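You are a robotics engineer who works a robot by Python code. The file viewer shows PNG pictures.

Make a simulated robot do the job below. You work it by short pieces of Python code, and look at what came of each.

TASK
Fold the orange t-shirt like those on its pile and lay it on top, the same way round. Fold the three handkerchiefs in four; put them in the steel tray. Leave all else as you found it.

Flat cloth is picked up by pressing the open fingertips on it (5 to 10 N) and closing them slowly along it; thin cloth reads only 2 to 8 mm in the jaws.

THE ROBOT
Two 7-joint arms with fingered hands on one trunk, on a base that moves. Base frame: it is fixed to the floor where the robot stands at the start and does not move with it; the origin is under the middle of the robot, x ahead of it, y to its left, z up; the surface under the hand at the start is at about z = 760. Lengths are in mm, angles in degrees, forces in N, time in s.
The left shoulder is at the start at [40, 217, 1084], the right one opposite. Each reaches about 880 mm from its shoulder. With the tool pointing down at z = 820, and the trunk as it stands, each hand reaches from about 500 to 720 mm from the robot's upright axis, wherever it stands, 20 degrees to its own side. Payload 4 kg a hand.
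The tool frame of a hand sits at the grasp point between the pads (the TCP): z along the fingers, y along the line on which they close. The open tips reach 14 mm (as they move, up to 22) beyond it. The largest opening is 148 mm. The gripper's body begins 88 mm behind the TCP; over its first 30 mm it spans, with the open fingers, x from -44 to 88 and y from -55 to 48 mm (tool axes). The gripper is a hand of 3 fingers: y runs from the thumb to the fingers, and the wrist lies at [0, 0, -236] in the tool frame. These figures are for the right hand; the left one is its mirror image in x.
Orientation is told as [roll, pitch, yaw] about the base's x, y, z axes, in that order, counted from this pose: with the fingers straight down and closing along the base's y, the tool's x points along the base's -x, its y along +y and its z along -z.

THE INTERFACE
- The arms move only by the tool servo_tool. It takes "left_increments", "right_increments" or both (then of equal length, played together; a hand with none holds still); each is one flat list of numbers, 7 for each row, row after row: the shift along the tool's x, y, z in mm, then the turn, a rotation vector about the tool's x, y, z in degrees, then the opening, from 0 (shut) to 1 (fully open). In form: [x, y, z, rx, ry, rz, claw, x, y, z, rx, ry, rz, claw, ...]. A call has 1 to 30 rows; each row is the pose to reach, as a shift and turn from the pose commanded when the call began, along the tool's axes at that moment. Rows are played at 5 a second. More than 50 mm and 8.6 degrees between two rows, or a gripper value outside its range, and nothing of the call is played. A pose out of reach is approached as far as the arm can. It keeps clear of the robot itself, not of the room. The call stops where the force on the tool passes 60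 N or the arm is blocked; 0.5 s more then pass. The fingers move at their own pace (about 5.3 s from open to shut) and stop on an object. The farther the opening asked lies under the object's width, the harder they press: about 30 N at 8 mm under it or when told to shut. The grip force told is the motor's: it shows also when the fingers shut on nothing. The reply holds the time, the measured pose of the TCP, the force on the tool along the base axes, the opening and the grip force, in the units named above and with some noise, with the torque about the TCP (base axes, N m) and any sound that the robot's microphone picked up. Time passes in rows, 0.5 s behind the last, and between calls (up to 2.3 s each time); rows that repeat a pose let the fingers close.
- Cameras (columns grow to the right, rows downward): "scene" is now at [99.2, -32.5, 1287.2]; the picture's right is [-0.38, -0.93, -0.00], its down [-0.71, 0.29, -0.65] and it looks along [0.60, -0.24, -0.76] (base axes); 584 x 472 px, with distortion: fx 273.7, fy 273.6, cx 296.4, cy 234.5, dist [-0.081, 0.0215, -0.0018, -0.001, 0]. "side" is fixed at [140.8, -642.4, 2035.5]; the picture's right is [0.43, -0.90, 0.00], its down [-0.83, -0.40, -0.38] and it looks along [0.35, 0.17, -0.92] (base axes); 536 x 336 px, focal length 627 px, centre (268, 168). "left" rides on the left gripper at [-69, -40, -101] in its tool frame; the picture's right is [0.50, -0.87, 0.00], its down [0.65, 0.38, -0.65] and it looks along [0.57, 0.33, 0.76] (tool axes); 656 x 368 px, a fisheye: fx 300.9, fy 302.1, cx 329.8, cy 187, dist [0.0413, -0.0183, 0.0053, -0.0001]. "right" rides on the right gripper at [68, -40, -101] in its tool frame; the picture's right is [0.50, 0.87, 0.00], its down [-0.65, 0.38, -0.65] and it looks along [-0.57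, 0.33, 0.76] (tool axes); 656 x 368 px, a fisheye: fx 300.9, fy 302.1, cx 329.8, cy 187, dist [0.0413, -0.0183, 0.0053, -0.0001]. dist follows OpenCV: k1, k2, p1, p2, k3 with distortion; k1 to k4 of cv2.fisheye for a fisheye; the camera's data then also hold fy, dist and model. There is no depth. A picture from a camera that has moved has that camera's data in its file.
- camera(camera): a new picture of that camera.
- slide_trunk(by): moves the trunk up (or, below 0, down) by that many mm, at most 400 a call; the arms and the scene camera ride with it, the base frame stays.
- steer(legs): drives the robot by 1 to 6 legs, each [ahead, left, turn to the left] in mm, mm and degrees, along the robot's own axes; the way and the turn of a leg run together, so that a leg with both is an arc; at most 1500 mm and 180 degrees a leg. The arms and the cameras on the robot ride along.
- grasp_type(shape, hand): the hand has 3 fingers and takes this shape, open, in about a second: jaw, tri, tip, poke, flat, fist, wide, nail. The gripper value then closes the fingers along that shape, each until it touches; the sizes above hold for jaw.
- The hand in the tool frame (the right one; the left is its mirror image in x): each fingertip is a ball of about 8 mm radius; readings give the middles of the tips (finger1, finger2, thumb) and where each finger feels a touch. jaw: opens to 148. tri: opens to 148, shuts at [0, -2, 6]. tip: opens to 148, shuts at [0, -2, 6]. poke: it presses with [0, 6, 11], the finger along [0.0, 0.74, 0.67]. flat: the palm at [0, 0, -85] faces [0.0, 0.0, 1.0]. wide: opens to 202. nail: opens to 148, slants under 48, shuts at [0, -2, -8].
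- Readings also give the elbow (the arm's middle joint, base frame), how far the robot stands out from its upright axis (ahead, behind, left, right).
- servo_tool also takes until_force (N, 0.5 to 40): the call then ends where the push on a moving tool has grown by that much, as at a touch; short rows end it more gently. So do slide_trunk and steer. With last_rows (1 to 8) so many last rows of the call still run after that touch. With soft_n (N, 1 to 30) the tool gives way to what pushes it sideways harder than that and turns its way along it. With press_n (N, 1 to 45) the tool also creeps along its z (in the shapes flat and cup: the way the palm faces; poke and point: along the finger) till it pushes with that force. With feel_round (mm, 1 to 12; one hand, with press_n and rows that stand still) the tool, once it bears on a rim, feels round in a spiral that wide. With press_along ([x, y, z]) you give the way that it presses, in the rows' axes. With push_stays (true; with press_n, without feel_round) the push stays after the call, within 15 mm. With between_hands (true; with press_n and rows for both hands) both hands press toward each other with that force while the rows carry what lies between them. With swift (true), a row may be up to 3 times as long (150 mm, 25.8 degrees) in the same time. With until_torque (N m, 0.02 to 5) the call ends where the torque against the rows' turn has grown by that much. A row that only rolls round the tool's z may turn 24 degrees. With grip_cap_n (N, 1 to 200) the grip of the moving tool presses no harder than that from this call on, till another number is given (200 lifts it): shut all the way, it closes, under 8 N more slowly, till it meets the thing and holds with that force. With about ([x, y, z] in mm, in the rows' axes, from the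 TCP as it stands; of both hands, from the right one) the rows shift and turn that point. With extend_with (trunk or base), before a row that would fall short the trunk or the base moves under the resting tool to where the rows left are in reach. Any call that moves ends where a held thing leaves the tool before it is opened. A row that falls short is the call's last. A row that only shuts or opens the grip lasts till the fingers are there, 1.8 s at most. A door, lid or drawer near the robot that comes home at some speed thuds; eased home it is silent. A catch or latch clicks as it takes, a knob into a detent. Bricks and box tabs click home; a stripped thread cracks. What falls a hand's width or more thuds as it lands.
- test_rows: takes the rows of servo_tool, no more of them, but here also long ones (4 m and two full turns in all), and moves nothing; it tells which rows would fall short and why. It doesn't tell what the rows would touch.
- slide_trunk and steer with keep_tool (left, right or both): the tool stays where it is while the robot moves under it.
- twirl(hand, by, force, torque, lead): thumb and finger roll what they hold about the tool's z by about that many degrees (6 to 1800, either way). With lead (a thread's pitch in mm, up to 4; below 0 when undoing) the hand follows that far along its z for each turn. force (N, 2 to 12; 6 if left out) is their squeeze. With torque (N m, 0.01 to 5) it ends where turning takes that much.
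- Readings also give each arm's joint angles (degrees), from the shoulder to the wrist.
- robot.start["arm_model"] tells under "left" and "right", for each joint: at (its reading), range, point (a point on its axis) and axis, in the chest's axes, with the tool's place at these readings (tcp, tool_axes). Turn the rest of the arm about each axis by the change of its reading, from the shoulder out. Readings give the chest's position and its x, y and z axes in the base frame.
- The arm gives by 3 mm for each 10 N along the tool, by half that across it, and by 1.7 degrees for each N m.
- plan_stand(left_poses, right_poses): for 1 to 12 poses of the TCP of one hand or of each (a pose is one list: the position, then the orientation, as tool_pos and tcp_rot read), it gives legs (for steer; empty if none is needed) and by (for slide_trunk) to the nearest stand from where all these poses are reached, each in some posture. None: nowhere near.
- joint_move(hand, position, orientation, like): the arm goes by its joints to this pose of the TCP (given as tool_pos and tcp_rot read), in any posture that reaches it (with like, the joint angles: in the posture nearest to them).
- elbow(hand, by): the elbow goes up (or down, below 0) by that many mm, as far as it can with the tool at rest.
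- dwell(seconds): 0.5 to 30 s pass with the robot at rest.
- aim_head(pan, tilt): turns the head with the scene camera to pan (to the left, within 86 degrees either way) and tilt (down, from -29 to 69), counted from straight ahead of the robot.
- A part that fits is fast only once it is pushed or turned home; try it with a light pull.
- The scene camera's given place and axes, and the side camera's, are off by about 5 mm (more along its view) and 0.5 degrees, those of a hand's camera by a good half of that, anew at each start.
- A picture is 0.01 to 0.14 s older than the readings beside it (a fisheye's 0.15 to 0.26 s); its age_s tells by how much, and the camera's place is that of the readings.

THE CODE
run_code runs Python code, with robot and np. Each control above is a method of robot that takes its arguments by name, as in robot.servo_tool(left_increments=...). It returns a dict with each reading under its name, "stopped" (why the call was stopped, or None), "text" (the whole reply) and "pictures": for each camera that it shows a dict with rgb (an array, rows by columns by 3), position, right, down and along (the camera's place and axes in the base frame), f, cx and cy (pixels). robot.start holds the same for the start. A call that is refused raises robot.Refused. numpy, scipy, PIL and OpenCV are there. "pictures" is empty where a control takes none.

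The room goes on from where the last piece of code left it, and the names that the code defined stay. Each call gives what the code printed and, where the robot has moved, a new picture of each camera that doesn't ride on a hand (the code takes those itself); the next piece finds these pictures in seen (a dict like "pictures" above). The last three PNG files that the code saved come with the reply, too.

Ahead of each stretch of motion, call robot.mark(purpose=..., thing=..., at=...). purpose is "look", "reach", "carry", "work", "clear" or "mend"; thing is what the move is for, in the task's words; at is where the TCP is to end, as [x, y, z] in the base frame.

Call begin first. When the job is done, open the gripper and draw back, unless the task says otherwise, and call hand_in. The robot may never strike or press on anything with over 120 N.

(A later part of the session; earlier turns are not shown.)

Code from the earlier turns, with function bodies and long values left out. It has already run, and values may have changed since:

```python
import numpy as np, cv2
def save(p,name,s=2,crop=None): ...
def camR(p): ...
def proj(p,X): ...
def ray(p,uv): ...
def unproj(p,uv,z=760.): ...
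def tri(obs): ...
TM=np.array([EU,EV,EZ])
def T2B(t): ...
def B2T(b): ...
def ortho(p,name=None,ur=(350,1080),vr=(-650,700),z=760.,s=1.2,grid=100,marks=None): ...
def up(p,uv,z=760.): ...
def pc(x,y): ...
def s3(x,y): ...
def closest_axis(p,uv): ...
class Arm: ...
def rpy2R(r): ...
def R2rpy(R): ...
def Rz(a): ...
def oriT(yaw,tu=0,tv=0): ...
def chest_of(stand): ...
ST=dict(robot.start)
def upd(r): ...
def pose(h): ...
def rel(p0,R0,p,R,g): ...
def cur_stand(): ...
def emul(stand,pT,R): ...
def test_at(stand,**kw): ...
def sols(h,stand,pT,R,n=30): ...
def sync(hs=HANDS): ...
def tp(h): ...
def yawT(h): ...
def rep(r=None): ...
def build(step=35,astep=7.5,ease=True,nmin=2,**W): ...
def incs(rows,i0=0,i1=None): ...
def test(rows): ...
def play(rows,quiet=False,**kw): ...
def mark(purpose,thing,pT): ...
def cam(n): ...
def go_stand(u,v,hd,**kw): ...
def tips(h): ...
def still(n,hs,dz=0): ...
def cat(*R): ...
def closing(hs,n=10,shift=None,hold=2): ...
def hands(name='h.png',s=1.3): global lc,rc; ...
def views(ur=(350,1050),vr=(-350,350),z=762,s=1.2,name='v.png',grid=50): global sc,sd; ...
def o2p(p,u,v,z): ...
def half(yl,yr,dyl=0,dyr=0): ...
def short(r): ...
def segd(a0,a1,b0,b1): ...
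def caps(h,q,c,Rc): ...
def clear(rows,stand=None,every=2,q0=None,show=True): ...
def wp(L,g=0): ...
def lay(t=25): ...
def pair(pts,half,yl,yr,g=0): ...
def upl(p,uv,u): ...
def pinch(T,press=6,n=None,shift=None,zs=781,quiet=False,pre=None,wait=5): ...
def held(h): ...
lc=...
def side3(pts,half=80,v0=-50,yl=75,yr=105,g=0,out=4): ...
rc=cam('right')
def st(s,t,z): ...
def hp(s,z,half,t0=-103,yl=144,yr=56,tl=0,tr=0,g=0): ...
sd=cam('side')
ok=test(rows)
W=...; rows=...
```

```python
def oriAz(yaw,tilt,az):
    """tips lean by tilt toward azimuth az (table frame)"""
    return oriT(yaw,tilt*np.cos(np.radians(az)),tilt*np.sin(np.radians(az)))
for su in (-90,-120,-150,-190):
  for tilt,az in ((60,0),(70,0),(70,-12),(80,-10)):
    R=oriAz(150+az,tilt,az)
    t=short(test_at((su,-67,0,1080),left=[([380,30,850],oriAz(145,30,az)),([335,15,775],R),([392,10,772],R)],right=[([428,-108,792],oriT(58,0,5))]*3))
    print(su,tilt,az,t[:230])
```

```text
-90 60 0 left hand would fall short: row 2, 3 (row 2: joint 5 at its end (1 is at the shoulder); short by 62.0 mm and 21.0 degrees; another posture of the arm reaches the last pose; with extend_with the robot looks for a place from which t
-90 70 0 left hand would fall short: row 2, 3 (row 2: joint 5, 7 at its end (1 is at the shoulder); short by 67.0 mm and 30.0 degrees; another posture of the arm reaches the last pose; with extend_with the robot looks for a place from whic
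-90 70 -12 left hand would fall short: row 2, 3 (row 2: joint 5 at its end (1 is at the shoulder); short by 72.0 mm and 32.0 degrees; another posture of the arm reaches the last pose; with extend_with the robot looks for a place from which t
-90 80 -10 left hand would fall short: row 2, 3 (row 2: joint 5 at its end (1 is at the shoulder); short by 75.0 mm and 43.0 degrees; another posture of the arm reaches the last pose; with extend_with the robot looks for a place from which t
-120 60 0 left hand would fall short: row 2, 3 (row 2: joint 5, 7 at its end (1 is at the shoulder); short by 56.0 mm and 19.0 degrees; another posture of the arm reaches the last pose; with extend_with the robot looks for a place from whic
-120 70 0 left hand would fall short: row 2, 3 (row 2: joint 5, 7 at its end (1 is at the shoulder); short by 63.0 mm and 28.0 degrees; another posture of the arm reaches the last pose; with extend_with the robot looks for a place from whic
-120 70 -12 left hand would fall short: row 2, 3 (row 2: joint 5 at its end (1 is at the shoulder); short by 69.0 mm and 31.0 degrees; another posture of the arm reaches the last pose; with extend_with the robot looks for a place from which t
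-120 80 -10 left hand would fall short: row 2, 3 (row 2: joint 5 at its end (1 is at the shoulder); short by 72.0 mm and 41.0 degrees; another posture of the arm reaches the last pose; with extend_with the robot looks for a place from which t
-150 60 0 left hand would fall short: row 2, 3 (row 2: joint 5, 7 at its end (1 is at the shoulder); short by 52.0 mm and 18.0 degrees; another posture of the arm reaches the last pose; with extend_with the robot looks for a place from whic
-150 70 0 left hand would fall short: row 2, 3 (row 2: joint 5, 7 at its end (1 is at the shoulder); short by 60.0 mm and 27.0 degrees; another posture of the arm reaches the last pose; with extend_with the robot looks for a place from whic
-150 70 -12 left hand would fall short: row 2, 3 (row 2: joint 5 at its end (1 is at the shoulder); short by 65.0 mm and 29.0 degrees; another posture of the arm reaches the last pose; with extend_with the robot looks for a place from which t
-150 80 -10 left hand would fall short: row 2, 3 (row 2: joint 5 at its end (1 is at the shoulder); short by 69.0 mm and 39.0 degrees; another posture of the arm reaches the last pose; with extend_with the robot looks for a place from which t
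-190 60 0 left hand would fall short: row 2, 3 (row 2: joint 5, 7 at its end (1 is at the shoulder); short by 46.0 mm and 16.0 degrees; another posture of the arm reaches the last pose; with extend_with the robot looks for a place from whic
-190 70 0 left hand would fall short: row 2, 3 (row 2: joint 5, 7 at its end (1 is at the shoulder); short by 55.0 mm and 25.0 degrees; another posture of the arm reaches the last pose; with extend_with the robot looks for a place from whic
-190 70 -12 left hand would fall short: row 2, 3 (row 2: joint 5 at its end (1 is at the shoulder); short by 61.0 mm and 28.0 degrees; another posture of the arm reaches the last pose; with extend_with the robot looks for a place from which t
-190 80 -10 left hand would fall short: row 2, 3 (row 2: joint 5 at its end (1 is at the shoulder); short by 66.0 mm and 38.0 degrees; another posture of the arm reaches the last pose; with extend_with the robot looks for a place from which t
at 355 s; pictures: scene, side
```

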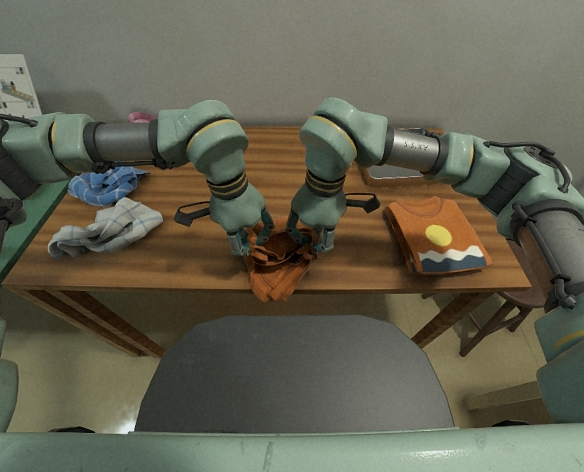

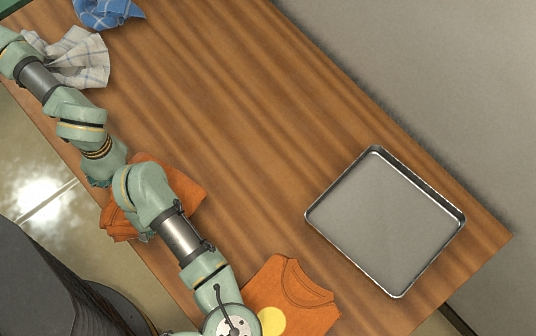

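```python
print([j['range'] for j in robot.start['arm_model']['left']['joints']] if 'joints' in robot.start['arm_model']['left'] else robot.start['arm_model']['left'].keys())
print(ST['trunk travel left (down, up)'])
import itertools
for su,cz,(tilt,az),y0 in itertools.product((-150,),(1080,960),((55,0),(70,0),(55,-30),(70,-30),(70,-50)),(150,30,90)):
    R=oriAz(y0+az,tilt,az)
    t=short(test_at((su,-67,0,cz),left=[([400,40,850],oriAz((138+y0+az)/2,25,az)),([345,25,780],R),([392,10,772],R)],right=[([428,-108,792],oriT(58,0,5))]*3))
    print(su,cz,tilt,az,y0,t[:140])
```

```text
dict_keys(['at', 'range', 'point', 'axis', 'slides', 'tcp', 'tool_axes'])
[-251.0, 254.0]
-150 1080 55 0 150 left hand would fall short: row 2, 3 (row 2: joint 5 at its end (1 is at the shoulder); short by 41.0 mm and 14.0 degrees; another posture o
-150 1080 55 0 30 left hand would fall short: row 2, 3 (row 2: joint 3, 5 at its end (1 is at the shoulder); short by 32.0 mm and 21.0 degrees; another postur
-150 1080 55 0 90 left hand would fall short: row 2, 3 (row 2: joint 3, 5 at its end (1 is at the shoulder); short by 36.0 mm and 15.0 degrees; another postur
-150 1080 70 0 150 left hand would fall short: row 2, 3 (row 2: joint 5, 7 at its end (1 is at the shoulder); short by 54.0 mm and 27.0 degrees; another postur
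-150 1080 70 0 30 left hand would fall short: row 2, 3 (row 2: joint 3, 5 at its end (1 is at the shoulder); short by 46.0 mm and 35.0 degrees; another postur
-150 1080 70 0 90 left hand would fall short: row 2, 3 (row 2: joint 3, 5 at its end (1 is at the shoulder); short by 50.0 mm and 28.0 degrees; another postur
-150 1080 55 -30 150 left hand would fall short: row 2, 3 (row 2: joint 5 at its end (1 is at the shoulder); short by 39.0 mm and 14.0 degrees; another posture o
-150 1080 55 -30 30 left hand would fall short: row 2, 3 (row 2: joint 5 at its end (1 is at the shoulder); short by 46.0 mm and 39.0 degrees; another posture o
-150 1080 55 -30 90 left hand would fall short: row 2, 3 (row 2: joint 5 at its end (1 is at the shoulder); short by 42.0 mm and 22.0 degrees; another posture o
-150 1080 70 -30 150 left hand would fall short: row 2, 3 (row 2: joint 5 at its end (1 is at the shoulder); short by 53.0 mm and 27.0 degrees; another posture o
-150 1080 70 -30 30 left hand would fall short: row 2, 3 (row 2: joint 5 at its end (1 is at the shoulder); short by 59.0 mm and 54.0 degrees; another posture o
-150 1080 70 -30 90 left hand would fall short: row 2, 3 (row 2: joint 5 at its end (1 is at the shoulder); short by 56.0 mm and 37.0 degrees; another posture o
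-150 1080 70 -50 150 every row is in reach
-150 1080 70 -50 30 left hand would fall short: row 2 (row 2: joint 5 at its end (1 is at the shoulder); short by 45.0 mm and 46.0 degrees; another posture of t
-150 1080 70 -50 90 every row is in reach
-150 960 55 0 150 left hand would fall short: row 2, 3 (row 2: joint 5, 7 at its end (1 is at the shoulder); short by 13.0 mm and 4.0 degrees; another posture
-150 960 55 0 30 left hand would fall short: row 2, 3 (row 2: joint 3, 5 at its end (1 is at the shoulder); short by 9.0 mm and 6.0 degrees; another posture 
-150 960 55 0 90 left hand would fall short: row 2, 3 (row 2: joint 3, 5 at its end (1 is at the shoulder); short by 10.0 mm and 4.0 degrees; another posture
-150 960 70 0 150 left hand would fall short: row 2, 3 (row 2: joint 5, 7 at its end (1 is at the shoulder); short by 35.0 mm and 17.0 degrees; another postur
-150 960 70 0 30 left hand would fall short: row 2, 3 (row 2: joint 3, 5 at its end (1 is at the shoulder); short by 26.0 mm and 20.0 degrees; another postur
-150 960 70 0 90 left hand would fall short: row 2, 3 (row 2: joint 3, 5 at its end (1 is at the shoulder); short by 30.0 mm and 16.0 degrees; another postur
-150 960 55 -30 150 left hand would fall short: row 2, 3 (row 2: joint 5 at its end (1 is at the shoulder); short by 13.0 mm and 5.0 degrees; another posture of
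-150 960 55 -30 30 left hand would fall short: row 2, 3 (row 2: joint 5 at its end (1 is at the shoulder); short by 19.0 mm and 16.0 degrees; another posture o
-150 960 55 -30 90 left hand would fall short: row 2, 3 (row 2: joint 5 at its end (1 is at the shoulder); short by 15.0 mm and 8.0 degrees; another posture of
-150 960 70 -30 150 left hand would fall short: row 2, 3 (row 2: joint 5 at its end (1 is at the shoulder); short by 34.0 mm and 17.0 degrees; another posture o
-150 960 70 -30 30 left hand would fall short: row 2, 3 (row 2: joint 5 at its end (1 is at the shoulder); short by 42.0 mm and 38.0 degrees; another posture o
-150 960 70 -30 90 left hand would fall short: row 2, 3 (row 2: joint 5 at its end (1 is at the shoulder); short by 38.0 mm and 25.0 degrees; another posture o
-150 960 70 -50 150 every row is in reach
-150 960 70 -50 30 every row is in reach
-150 960 70 -50 90 every row is in reach
at 355 s; pictures: scene, side
```

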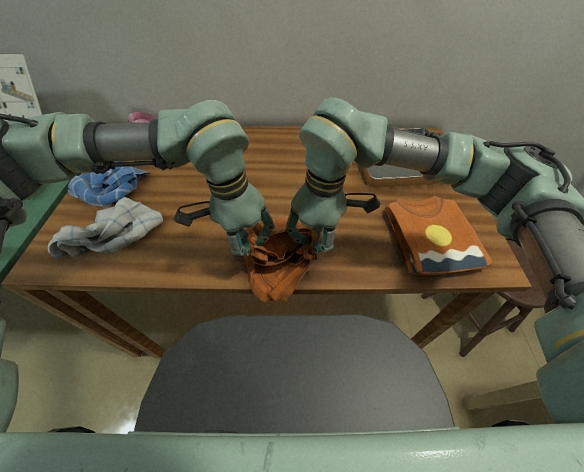

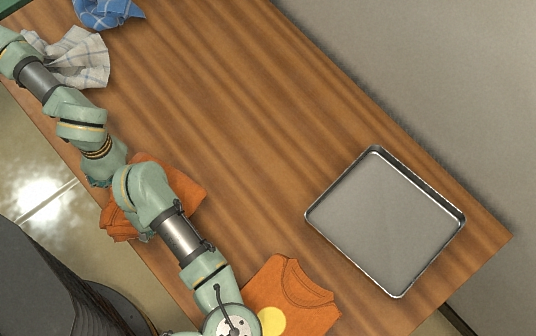

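```python
print(np.round(robot.start['arm_model']['left']['range']).tolist())
for su,(tilt,az),y0 in itertools.product((33,-10,-50,-90),((60,-40),(60,-50),(70,-40),(70,-50),(70,-60)),(155,)):
    R=oriAz(y0+az,tilt,az); zd=TM@R[:,2]; e=np.array([392,10,772.])
    L=[([410,25,830],oriAz(135,10,-80)),([385,45,835],oriAz(125,35,az-15)),(e-55*zd*[1,1,0]+[0,0,5],R),(e,R),([430,20,810],oriAz(y0+az+5,tilt-20,az-8)),([500,25,900],oriAz(125,20,az-20)),([540,25,950],oriAz(130,6,-90))]
    Rr=[([428,-108,792],oriT(58,0,5))]*4+[([450,-108,815],oriT(58,0,5)),([510,-108,900],oriT(58,0,5)),([550,-108,950],oriT(58,0,5))]
    t=short(test_at((su,-67,0,1080),left=L,right=Rr))
    print(su,tilt,az,y0,t[:200])
```

```text
[[-66.0, 170.0], [-23.0, 147.0], [-147.0, 147.0], [2.0, 144.0], [-164.0, 164.0], [-164.0, 164.0], [-172.0, 172.0]]
33 60 -40 155 left hand would fall short: row 2, 3, 4, 5 (row 2: joint 4 at its end (1 is at the shoulder); short by 14.0 mm and 12.0 degrees; another posture of the arm reaches the last pose; with extend_with the 
33 60 -50 155 left hand would fall short: row 2, 3, 4, 5 (row 2: joint 4 at its end (1 is at the shoulder); short by 9.0 mm and 7.0 degrees; another posture of the arm reaches the last pose; with extend_with the ro
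33 70 -40 155 left hand would fall short: row 2, 3, 4, 5 (row 2: joint 4 at its end (1 is at the shoulder); short by 14.0 mm and 12.0 degrees; another posture of the arm reaches the last pose; with extend_with the 
33 70 -50 155 left hand would fall short: row 2, 3, 4, 5 (row 2: joint 4 at its end (1 is at the shoulder); short by 9.0 mm and 7.0 degrees; another posture of the arm reaches the last pose; with extend_with the ro
33 70 -60 155 left hand would fall short: row 3, 4 (row 3: joint 4 at its end (1 is at the shoulder); short by 55.0 mm and 45.0 degrees; another posture of the arm reaches the last pose; with extend_with the robot 
-10 60 -40 155 left hand would fall short: row 3, 4, 5 (row 3: joint 4 at its end (1 is at the shoulder); short by 60.0 mm and 28.0 degrees; another posture of the arm reaches the last pose; with extend_with the rob
-10 60 -50 155 left hand would fall short: row 3 (row 3: joint 4 at its end (1 is at the shoulder); short by 38.0 mm and 22.0 degrees; another posture of the arm reaches the last pose; with extend_with the robot loo
-10 70 -40 155 left hand would fall short: row 3, 4, 5 (row 3: joint 4 at its end (1 is at the shoulder); short by 62.0 mm and 38.0 degrees; another posture of the arm reaches the last pose; with extend_with the rob
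-10 70 -50 155 left hand would fall short: row 3 (row 3: joint 4 at its end (1 is at the shoulder); short by 43.0 mm and 29.0 degrees; another posture of the arm reaches the last pose; with extend_with the robot loo
-10 70 -60 155 every row is in reach
-50 60 -40 155 left hand would fall short: row 3, 4, 5 (row 3: joint 4, 5 at its end (1 is at the shoulder); short by 33.0 mm and 16.0 degrees; another posture of the arm reaches the last pose; with extend_with the 
-50 60 -50 155 every row is in reach
-50 70 -40 155 left hand would fall short: row 3, 4, 5 (row 3: joint 4, 5 at its end (1 is at the shoulder); short by 38.0 mm and 23.0 degrees; another posture of the arm reaches the last pose; with extend_with the 
-50 70 -50 155 every row is in reach
-50 70 -60 155 every row is in reach
-90 60 -40 155 left hand would fall short: row 3, 4, 5 (row 3: joint 5 at its end (1 is at the shoulder); short by 23.0 mm and 11.0 degrees; another posture of the arm reaches the last pose; with extend_with the rob
-90 60 -50 155 every row is in reach
-90 70 -40 155 left hand would fall short: row 3 (row 3: joint 5 at its end (1 is at the shoulder); short by 24.0 mm and 15.0 degrees; another posture of the arm reaches the last pose; with extend_with the robot loo
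-90 70 -50 155 every row is in reach
-90 70 -60 155 every row is in reach
at 355 s; pictures: scene, side
```

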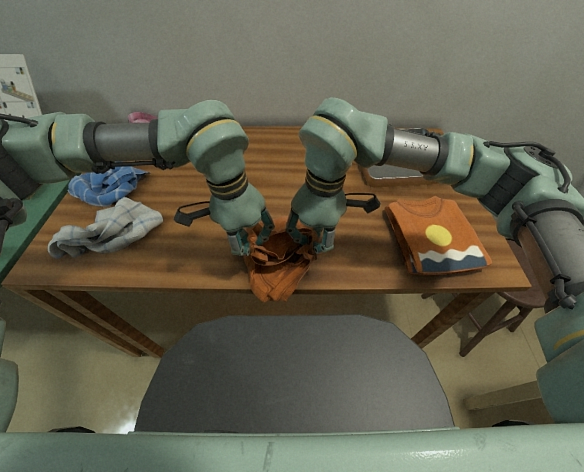

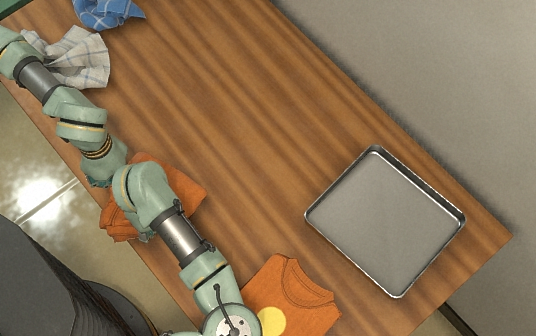

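```python
for (su,sv),(tilt,az),y0 in itertools.product(((-30,-160),(-30,-230),(-70,-160),(-70,-230)),((70,-25),(70,-35),(70,-45)),(155,)):
    R=oriAz(y0+az,tilt,az); zd=TM@R[:,2]; e=np.array([392,10,772.])
    L=[([410,25,830],oriAz(135,10,-80)),([385,45,835],oriAz(125,35,az-15)),(e-55*zd*[1,1,0]+[0,0,5],R),(e,R),([430,20,810],oriAz(y0+az+5,tilt-20,az-8)),([500,25,900],oriAz(125,20,az-20)),([540,25,950],oriAz(130,6,-90))]
    Rr=[([428,-108,792],oriT(58,0,5))]*4+[([450,-108,815],oriT(58,0,5)),([510,-108,900],oriT(58,0,5)),([550,-108,950],oriT(58,0,5))]
    t=short(test_at((su,sv,0,1080),left=L,right=Rr))
    print(su,sv,tilt,az,y0,t[:170])
```

```text
-30 -160 70 -25 155 left hand would fall short: row 3, 4, 5 (row 3: joint 4 at its end (1 is at the shoulder); short by 65.0 mm and 34.0 degrees; another posture of the arm reaches the last 
-30 -160 70 -35 155 left hand would fall short: row 3 (row 3: joint 4 at its end (1 is at the shoulder); short by 41.0 mm and 23.0 degrees; another posture of the arm reaches the last pose; 
-30 -160 70 -45 155 every row is in reach
-30 -230 70 -25 155 every row is in reach
-30 -230 70 -35 155 every row is in reach
-30 -230 70 -45 155 every row is in reach
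-70 -160 70 -25 155 left hand would fall short: row 3, 4, 5 (row 3: joint 5 at its end (1 is at the shoulder); short by 47.0 mm and 24.0 degrees; another posture of the arm reaches the last 
-70 -160 70 -35 155 every row is in reach
-70 -160 70 -45 155 every row is in reach
-70 -230 70 -25 155 right hand would fall short: row 7 (row 7: joint 2 at its end (1 is at the shoulder); short by 27.0 mm and 0.0 degrees; no clear posture reaches the last pose from here; 
-70 -230 70 -35 155 right hand would fall short: row 7 (row 7: joint 2 at its end (1 is at the shoulder); short by 27.0 mm and 0.0 degrees; no clear posture reaches the last pose from here; 
-70 -230 70 -45 155 right hand would fall short: row 7 (row 7: joint 2 at its end (1 is at the shoulder); short by 27.0 mm and 0.0 degrees; no clear posture reaches the last pose from here;
at 355 s; pictures: scene, side
```

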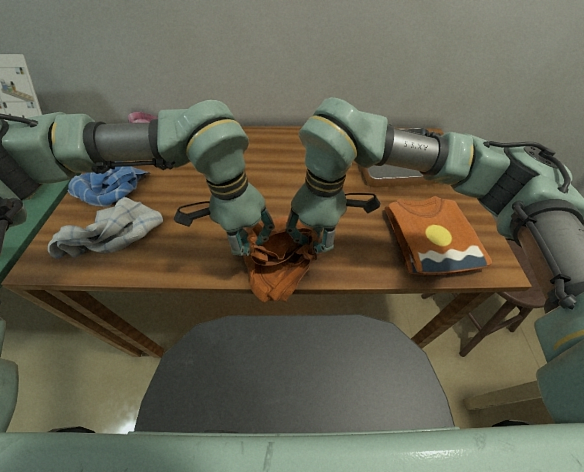

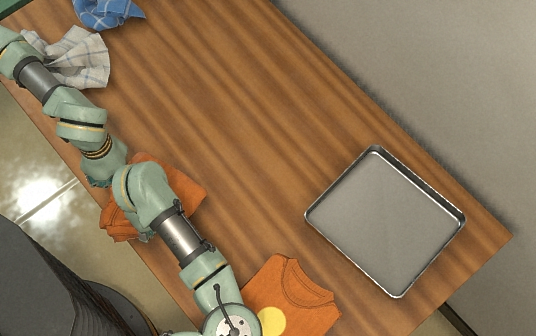

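```python
mark('mend','orange t-shirt',(411,14,797))
r=go_stand(-30,-215,0,keep_tool='both')
print(held('left'),held('right'))
W=dict(left=[([438,20,820],oriT(138,0,-5),0),([410,14,799],oriT(138,0,-5),0)],right=[([448,-104,818],oriT(58,0,5),0),([428,-108,793],oriT(58,0,5),0)])
rows=build(step=14,**W); clear(rows); ok=test(rows)
if ok and not r['stopped']:
    r=play(rows); print(held('left'),held('right')); hands(s=1.4); sc=cam('scene'); sd=cam('side')
    save(np.hstack([ortho(lc,None,(320,610),(-140,130),765,2.2,20),ortho(sc,None,(320,610),(-140,130),765,2.2,20),ortho(sd,None,(320,610),(-140,130),765,2.2,20)]),'o.png',1)
```

```text
L T [460.6  25.3 838.2] yaw 138.1 zT [ 0.   -0.08 -1.  ] F [-0.7  0.3  0.1] w 17.8 gf 29.7 q [94, 48, -96, 105, -117, 99, 75]
R T [467.  -95.6 837.3] yaw 57.9 zT [-0.    0.08 -1.  ] F [ 0.1 -1.6 -1.3] w 18.5 gf 29.9 q [83, -3, -81, 76, -136, 114, 73]
t 358.8 stand [ -25.4 -211.     0.  1080.2]
True True
clearance (21, 0, 'palm', 'palm') ik err 0.4 {'left': [88, 51, -96, 116, -121, 95, 85], 'right': [77, 1, -82, 87, -139, 112, 80]}
test 7 rows: every row is in reach
  | left joints allow a turn about the tool's z of: [260.0, -120.0]
  | right joints allow a turn about the tool's z of: [110.0, -260.0]
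L T [410.1  13.4 799.5] yaw 138.1 zT [ 0.   -0.09 -1.  ] F [-0.3  0.6  0.1] w 17.8 gf 30.1 q [88, 52, -96, 117, -122, 95, 85]
R T [ 427.9 -108.6  793.2] yaw 57.9 zT [-0.    0.09 -1.  ] F [ 0.9 -1.5 -1. ] w 18.5 gf 30.5 q [77, 1, -82, 88, -139, 112, 81]
t 360.5 stand [ -25.4 -210.9    0.  1080.2]
True True
at 362 s; pictures: scene, side, h.png, o.png
```

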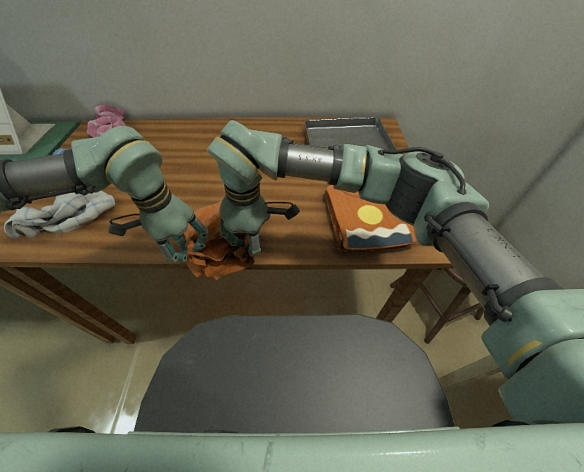

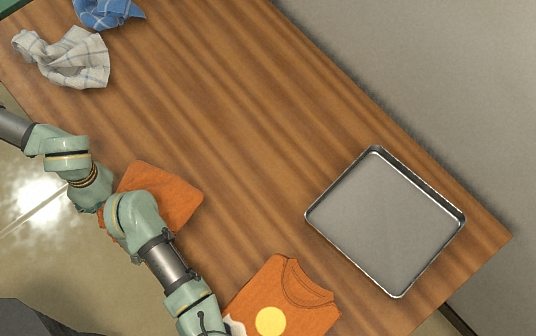

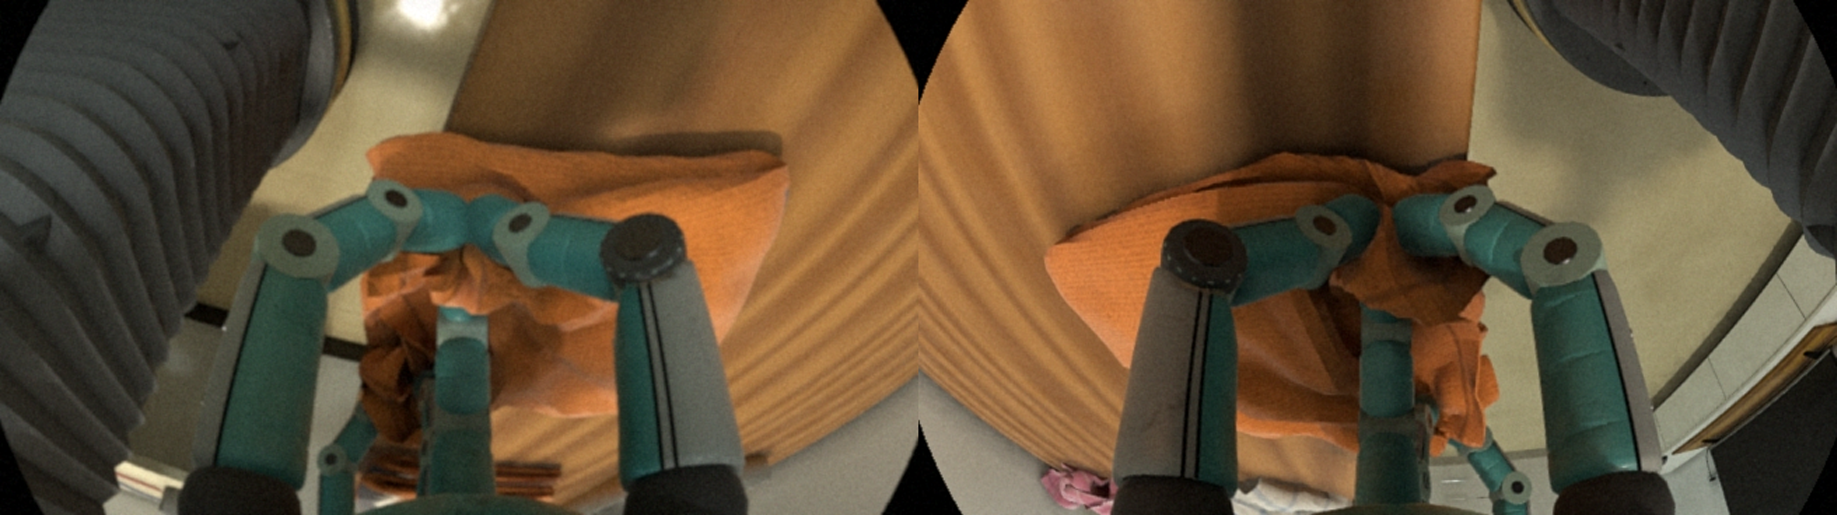

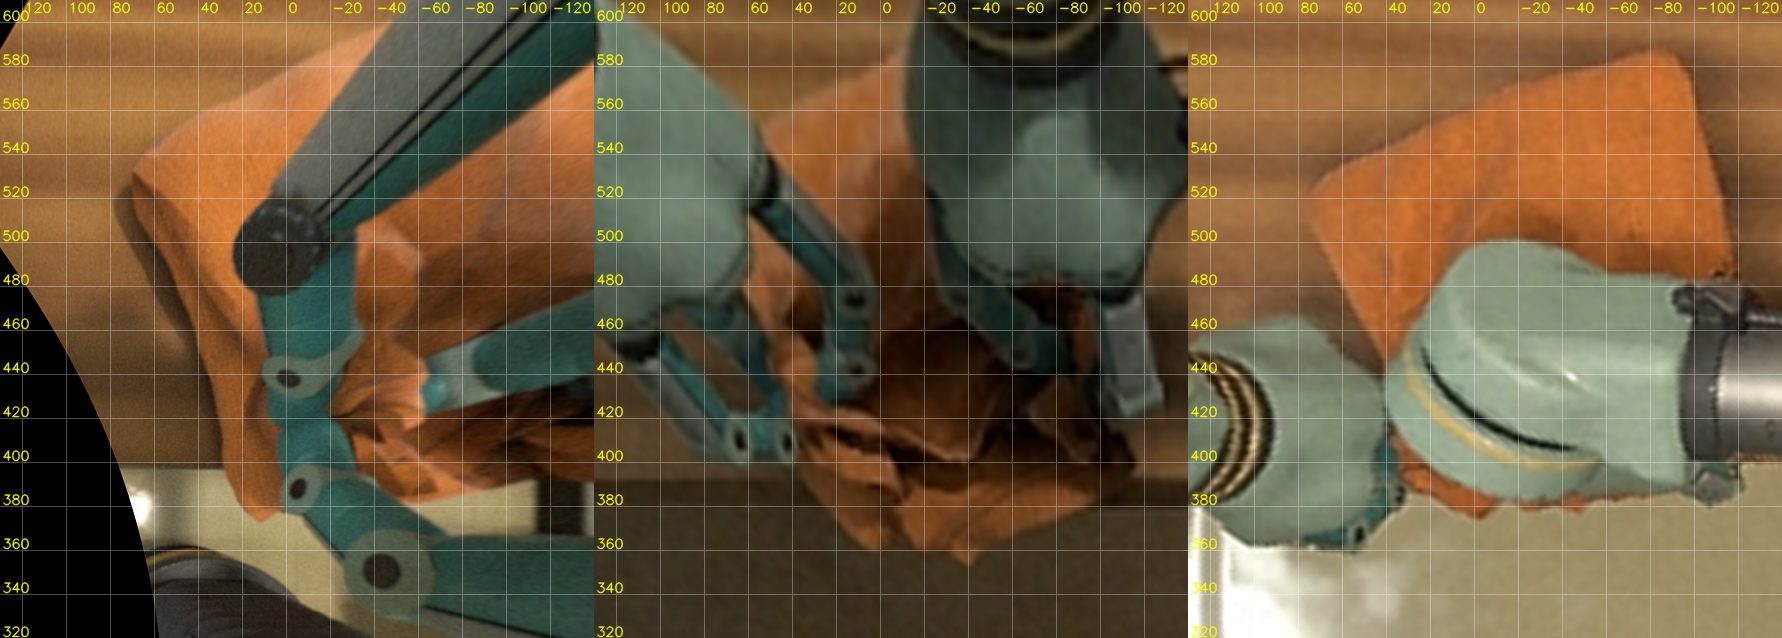

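```python
az=-30; tilt=70
RS=oriAz(152+az,tilt,az); zd=TM@RS[:,2]; hd=zd*[1,1,0]/np.linalg.norm(zd[:2]); e=np.array([388,12,768.])
pre=e-58*hd+[0,0,2]
mark('mend','orange t-shirt',pre)
L=[([412,16,796],oriT(138,0,-5),0),([411,16,797],oriT(138,0,-5),0.14),([407,20,818],oriAz(137,9,-70),0.22),([375,42,825],oriAz(130,32,-40),0.32),(pre+[0,0,18],oriAz(124,60,az),0.42),(pre,RS,0.44)]
rows=build(step=22,left=L); clear(rows); ok=test(rows)
print(pre)
if ok:
    r=play(rows); print(tips('left').round(1)); hands(s=1.4); sc=cam('scene'); sd=cam('side'); save(sc,'s.png',5,(100,170,290,330))
    print('cam',B2T(lc['position']).round(0))
```

```text
clearance (23, 0, 'palm', 'palm') ik err 15.9 {'left': [-35, 52, 0, 137, -161, 23, 73], 'right': [77, 1, -82, 88, -139, 112, 81]}
test 16 rows: left hand would fall short: row 11, 12, 13, 14, 15, 16 (row 11: joint 4 at its end (1 is at the shoulder); short by 4.0 mm and 2.0 degrees; another posture of the arm reaches the last pose; with extend_with the robot looks for a place from which the rows are in reach)
[337.77052658  41.         770.        ]
at 363 s; pictures: scene, side
```

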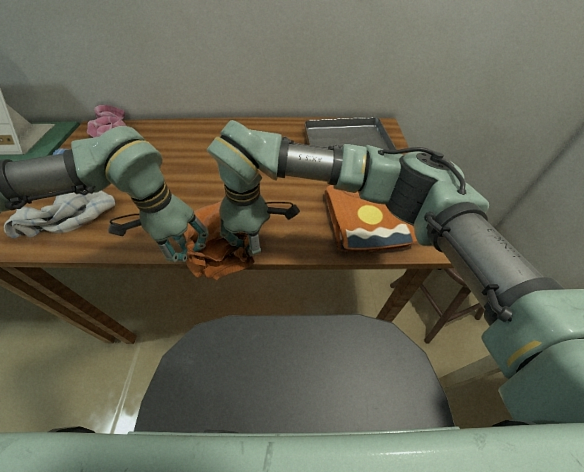

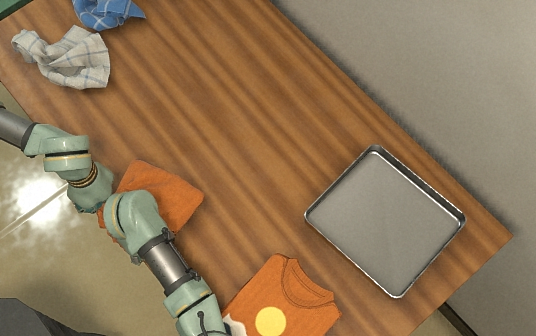

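```python
def swing(az,tilt,y0=155):
    RS=oriAz(y0+az,tilt,az); zd=TM@RS[:,2]; hd=zd*[1,1,0]/np.linalg.norm(zd[:2]); e=np.array([388,12,768.])
    pre=e-52*hd+[0,0,2]
    L=[([412,16,796],oriT(138,0,-5),0),([411,16,797],oriT(138,0,-5),0.14),([408,22,818],oriAz(136,10,-80),0.22),([385,50,822],oriAz(126,34,az-15),0.32),(pre+[3,4,16],oriAz(y0+az,tilt-8,az-4),0.42),(pre,RS,0.44)]
    return L,RS,pre,e
for az,tilt in ((-36,70),(-40,70),(-44,70),(-48,70),(-44,62)):
    L,RS,pre,e=swing(az,tilt)
    rows=build(step=22,left=L+[(e,RS,0.44)]); print(az,tilt); clear(rows); test(rows)
```

```text
-36 70
clearance (23, 0, 'palm', 'palm') ik err 0.5 {'left': [-14, 59, -19, 131, -163, 22, 84], 'right': [77, 1, -82, 88, -139, 112, 81]}
test 19 rows: every row is in reach
-40 70
clearance (23, 0, 'palm', 'palm') ik err 0.5 {'left': [-9, 65, -26, 129, -163, 14, 90], 'right': [77, 1, -82, 88, -139, 112, 81]}
test 19 rows: every row is in reach
-44 70
clearance (23, 0, 'palm', 'palm') ik err 0.5 {'left': [29, 77, -74, 126, -57, -15, 5], 'right': [77, 1, -82, 88, -139, 112, 81]}
test 19 rows: every row is in reach
-48 70
clearance (23, 0, 'palm', 'palm') ik err 0.5 {'left': [11, 74, -50, 124, -64, -2, 3], 'right': [77, 1, -82, 88, -139, 112, 81]}
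test 20 rows: every row is in reach
-44 62
clearance (23, 0, 'palm', 'palm') ik err 0.5 {'left': [9, 73, -44, 130, -156, 19, 89], 'right': [77, 1, -82, 88, -139, 112, 81]}
test 18 rows: every row is in reach
at 367 s; pictures: scene, side
```

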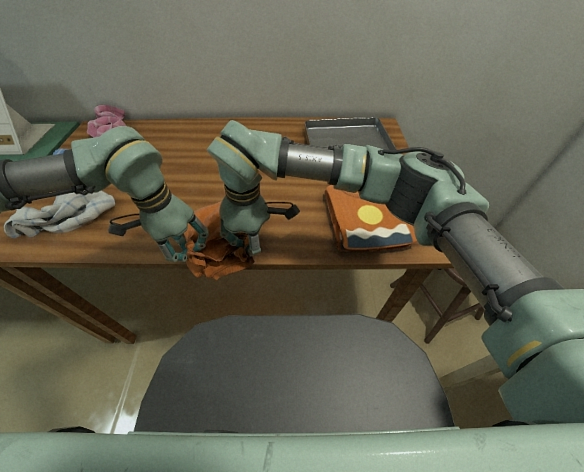

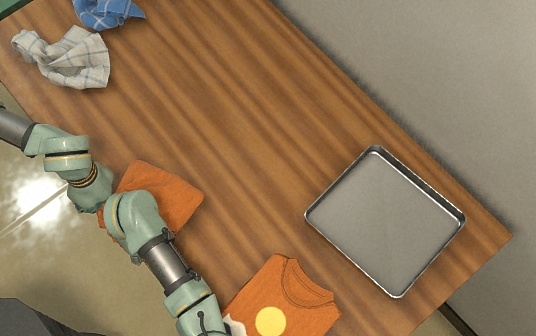

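```python
def tabledist(pT):
    du=max(0,400-pT[0]); dz=max(0,pT[2]-760); return np.hypot(du,dz)
def handpts(h,p,R,g):
    sx=1 if h=='right' else -1; r=8+74*g; P={'cam':([sx*70,-41,-105],22),'body':([0,0,-105],55)}
    for k,a in enumerate((-90,30,150)):
        d=np.array([np.cos(np.radians(a)),np.sin(np.radians(a)),0])
        P['tip%d'%k]=(d*r+[0,0,6],8); P['kn%d'%k]=(d*(48+0.45*74*g)+[0,0,-36],13)
    return {k:(B2T(p+R@np.array(v[0],float)),v[1]) for k,v in P.items()}
def mintable(rows,h):
    out={}
    for i,(p,R,g) in enumerate(rows[h]):
        for k,(c,rad) in handpts(h,p,R,g).items():
            d=tabledist(c)-rad
            if k not in out or d<out[k][0]: out[k]=(round(d),i)
    return out
az,tilt=-41,68
L,RS,pre,e=swing(az,tilt)
rows=build(step=22,left=L); print(mintable(rows,'left'),pre); ok=test(rows)
if ok and min(v[0] for v in mintable(rows,'left').values())>8:
    mark('mend','orange t-shirt',pre)
    r=play(rows); print(tips('left').round(1)); hands(s=1.4); sc=cam('scene'); sd=cam('side'); save(sc,'s.png',5,(100,170,290,330))
    print('cam',B2T(lc['position']).round(0))
```

```text
{'cam': (70, 14), 'body': (79, 16), 'tip0': (21, 0), 'kn0': (45, 16), 'tip1': (23, 1), 'kn1': (63, 0), 'tip2': (22, 1), 'kn2': (66, 0)} [348.75510183  46.11506951 770.        ]
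test 17 rows: every row is in reach
  | left joints allow a turn about the tool's z of: [270.0, -200.0]
L T [348.5  46.2 770.5] yaw 129.1 zT [ 0.7  -0.61 -0.38] F [ 1.  -1.6  0.5] w 62.9 gf 0.0 q [-32, 67, -4, 131, -128, 11, 56]
R T [ 427.9 -108.8  793.1] yaw 57.9 zT [-0.    0.09 -1.  ] F [ 0.9 -1.5 -0.8] w 18.5 gf 30.6 q [77, 1, -82, 87, -139, 112, 80]
t 375.6 stand [ -25.4 -210.9    0.  1080. ]
[[338.8  50.2 731.5]
 [337.7  11.6 789.7]
 [381.2  65.5 783.8]]
cam [307. 168. 767.]
at 378 s; pictures: scene, side, h.png, s.png
```

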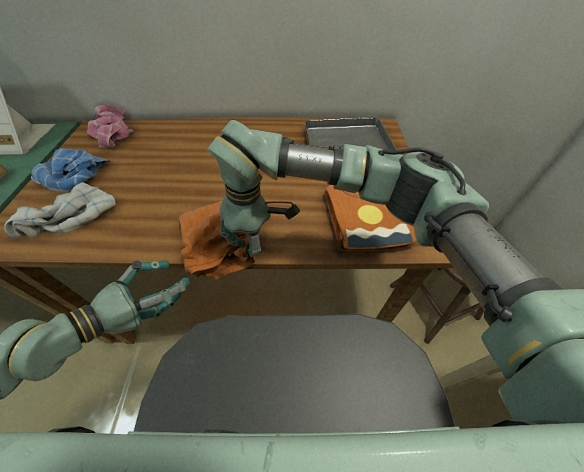

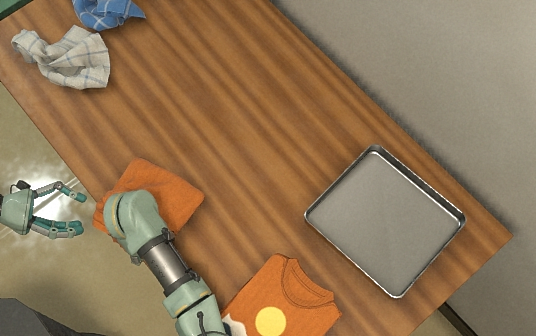

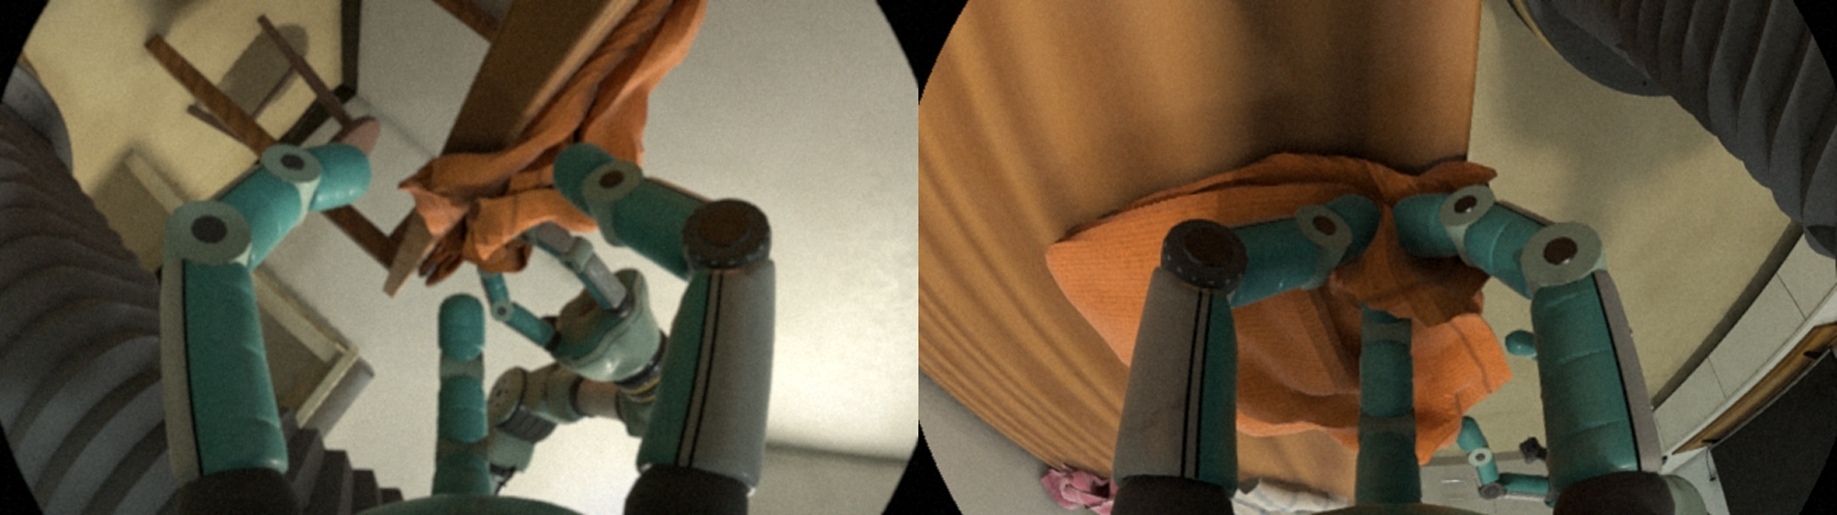

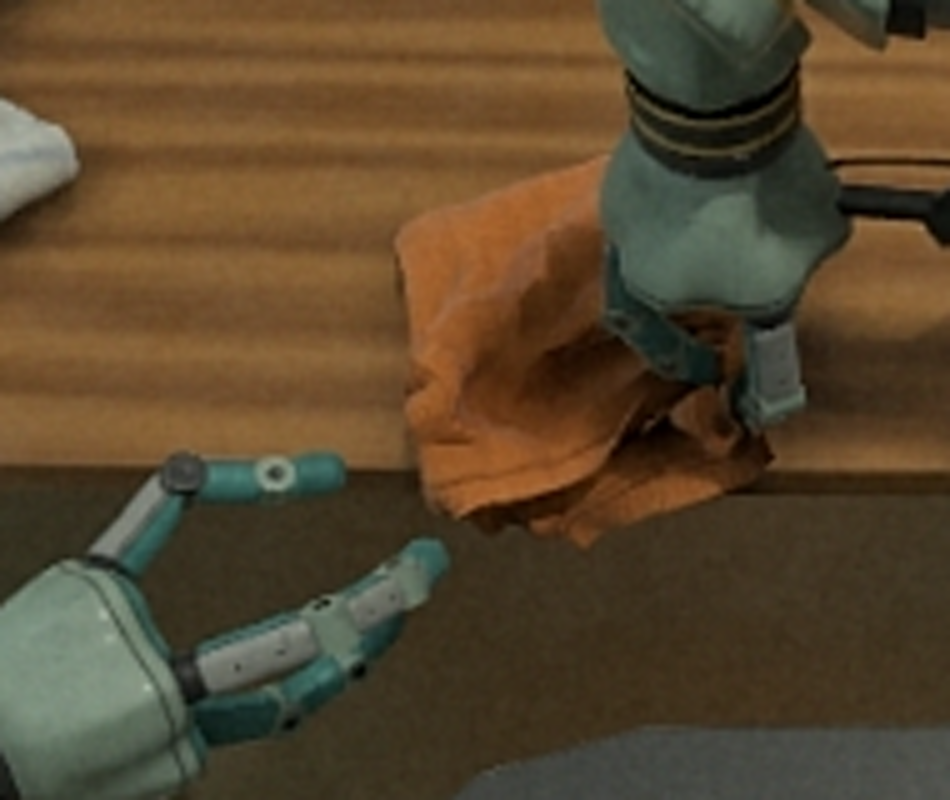

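```python
print('shoulder',tri([(lc,(285.7,132.9)),(sc,(199,277))]))
print('hem',tri([(rc,(422.9,271.4)),(sc,(190.4,273.4))]))
print('hem2',tri([(rc,(422.9,271.4)),(lc,(333,148))]), tri([(rc,(422.9,271.4)),(lc,(340,187))]))
save(lc,'l.png',5,(240,40,480,230))
save(np.hstack([ortho(rc,None,(330,500),(-80,90),778,3.5,20),ortho(sc,None,(330,500),(-80,90),778,3.5,20),ortho(sd,None,(330,500),(-80,90),778,3.5,20)]),'o.png',1)
```

```text
shoulder (array([ 338.43623748, -140.48047677,  740.92366058]), [4.5, 4.5])
hem (array([ 335.21234073, -131.04317022,  778.18004225]), [0.3, 0.3])
hem2 (array([ 342.37980543, -102.21820276,  764.68397837]), [3.9, 3.9]) (array([ 333.0491128 , -138.29094924,  782.07076147]), [1.6, 1.6])
at 378 s; pictures: l.png, o.png
```

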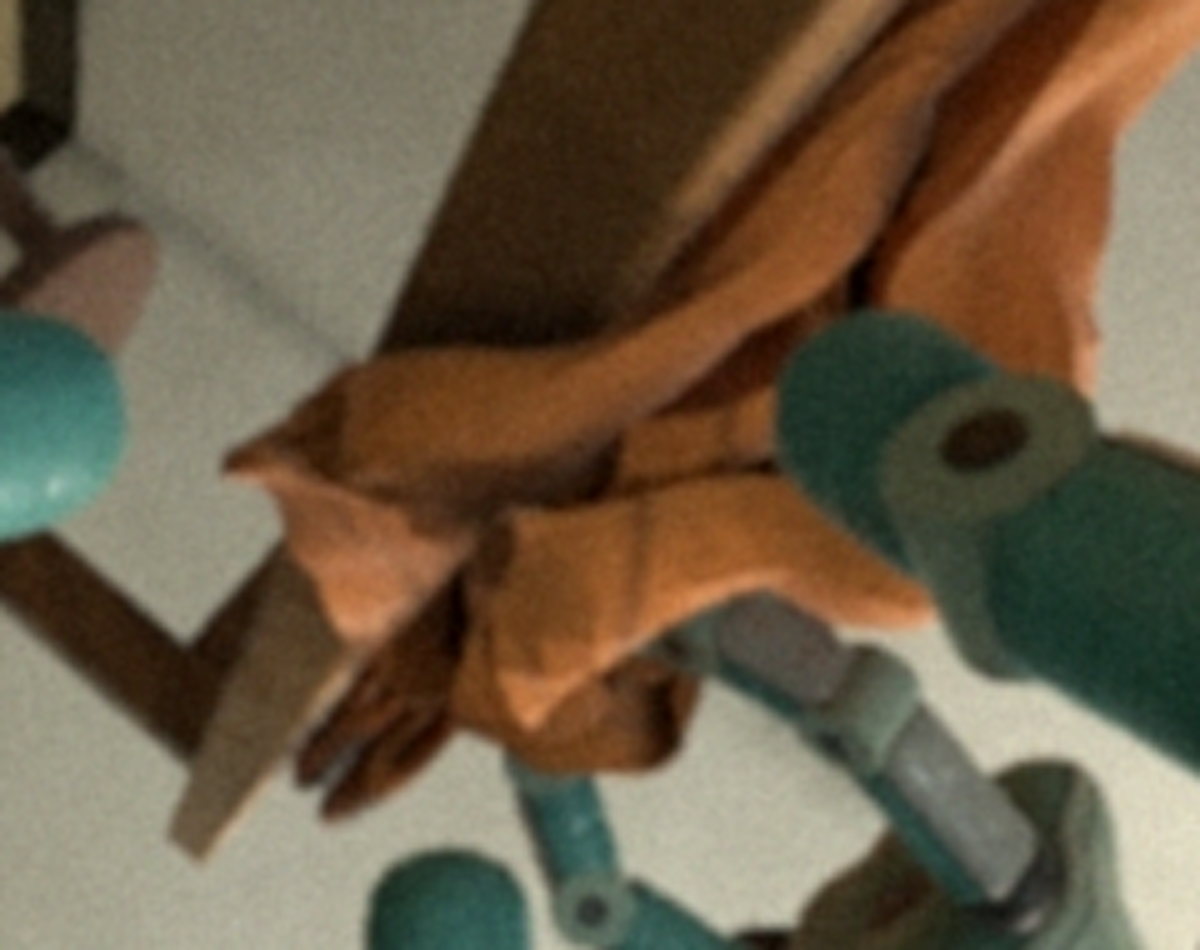

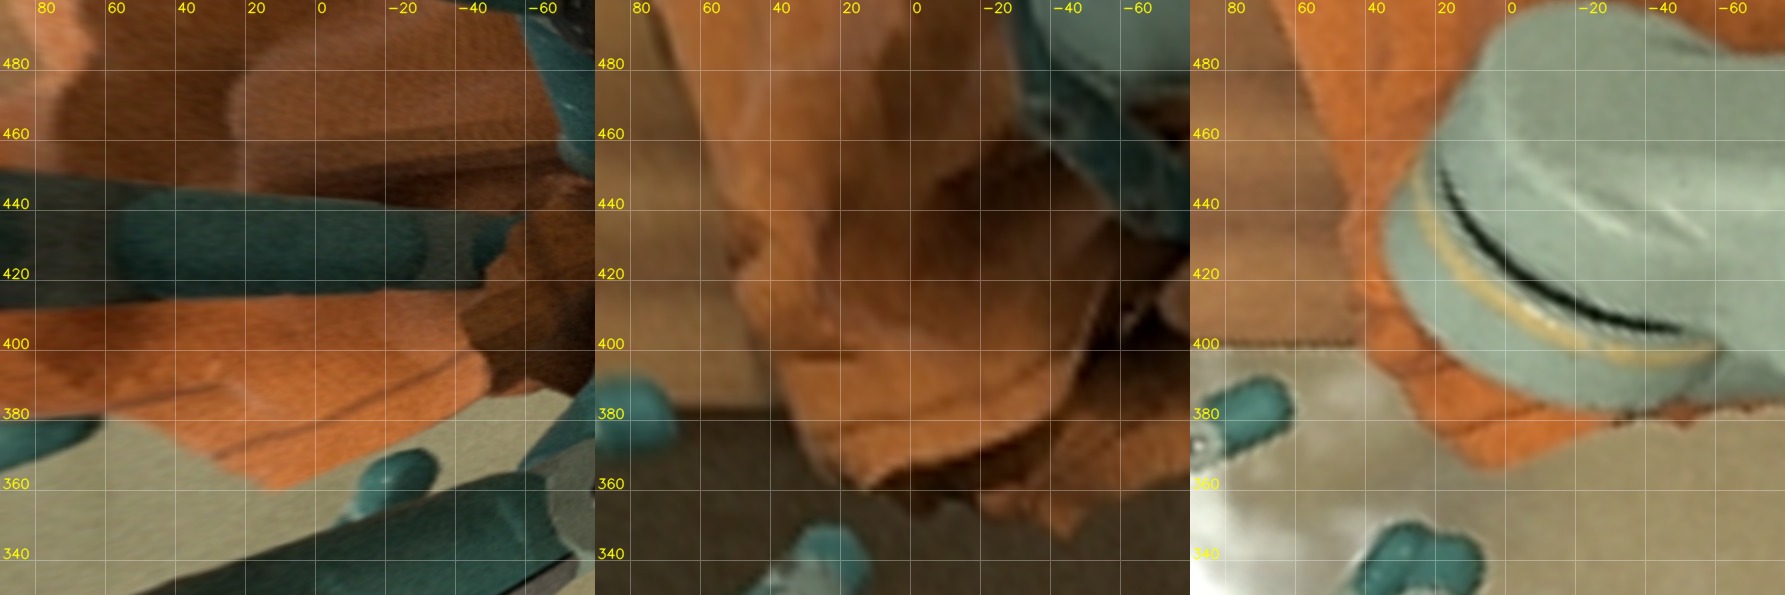

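```python
mark('reach','orange t-shirt',(392,8,783))
L=[([354,41,770],RS,0.51),([370,27,771],RS,0.54),([387,11,772],RS,0.53),([388,10,773],RS,0.40),([390,9,778],RS,0.22),([392,8,783],RS,0.06),([392,8,784],RS,0.0)]
rows=build(step=12,left=L); rows['left']+=[rows['left'][-1]]*1
print(mintable(rows,'left')); clear(rows); ok=test(rows)
if ok:
    r=play(rows); print(held('left'),tips('left').round(1)); hands(s=1.4); sc=cam('scene'); save(sc,'s.png',5,(100,170,290,330))
```

```text
{'cam': (32, 14), 'body': (45, 6), 'tip0': (17, 20), 'kn0': (38, 10), 'tip1': (19, 20), 'kn1': (68, 18), 'tip2': (3, 15), 'kn2': (36, 19)}
clearance (57, 20, 'palm', 'palm') ik err 0.2 {'left': [-12, 58, -13, 131, -136, 29, 56], 'right': [77, 1, -82, 87, -139, 112, 80]}
test 21 rows: every row is in reach
  | left joints allow a turn about the tool's z of: [260.0, -190.0]
L T [391.8   7.1 784.4] yaw 129.1 zT [ 0.7  -0.61 -0.38] F [ 1.1 -1.5 -0.4] w 21.7 gf 30.2 q [-13, 57, -11, 132, -136, 30, 55]
R T [ 427.8 -108.7  793.1] yaw 57.9 zT [-0.    0.09 -1.  ] F [ 0.9 -1.  -0.9] w 18.5 gf 30.0 q [77, 1, -82, 87, -139, 112, 80]
t 384.1 stand [ -25.4 -210.9    0.  1080. ]
True [[390.2   9.6 775.9]
 [390.1  -0.5 790.8]
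 [402.   12.9 788.1]]
at 384 s; pictures: scene, side, h.png, s.png
```

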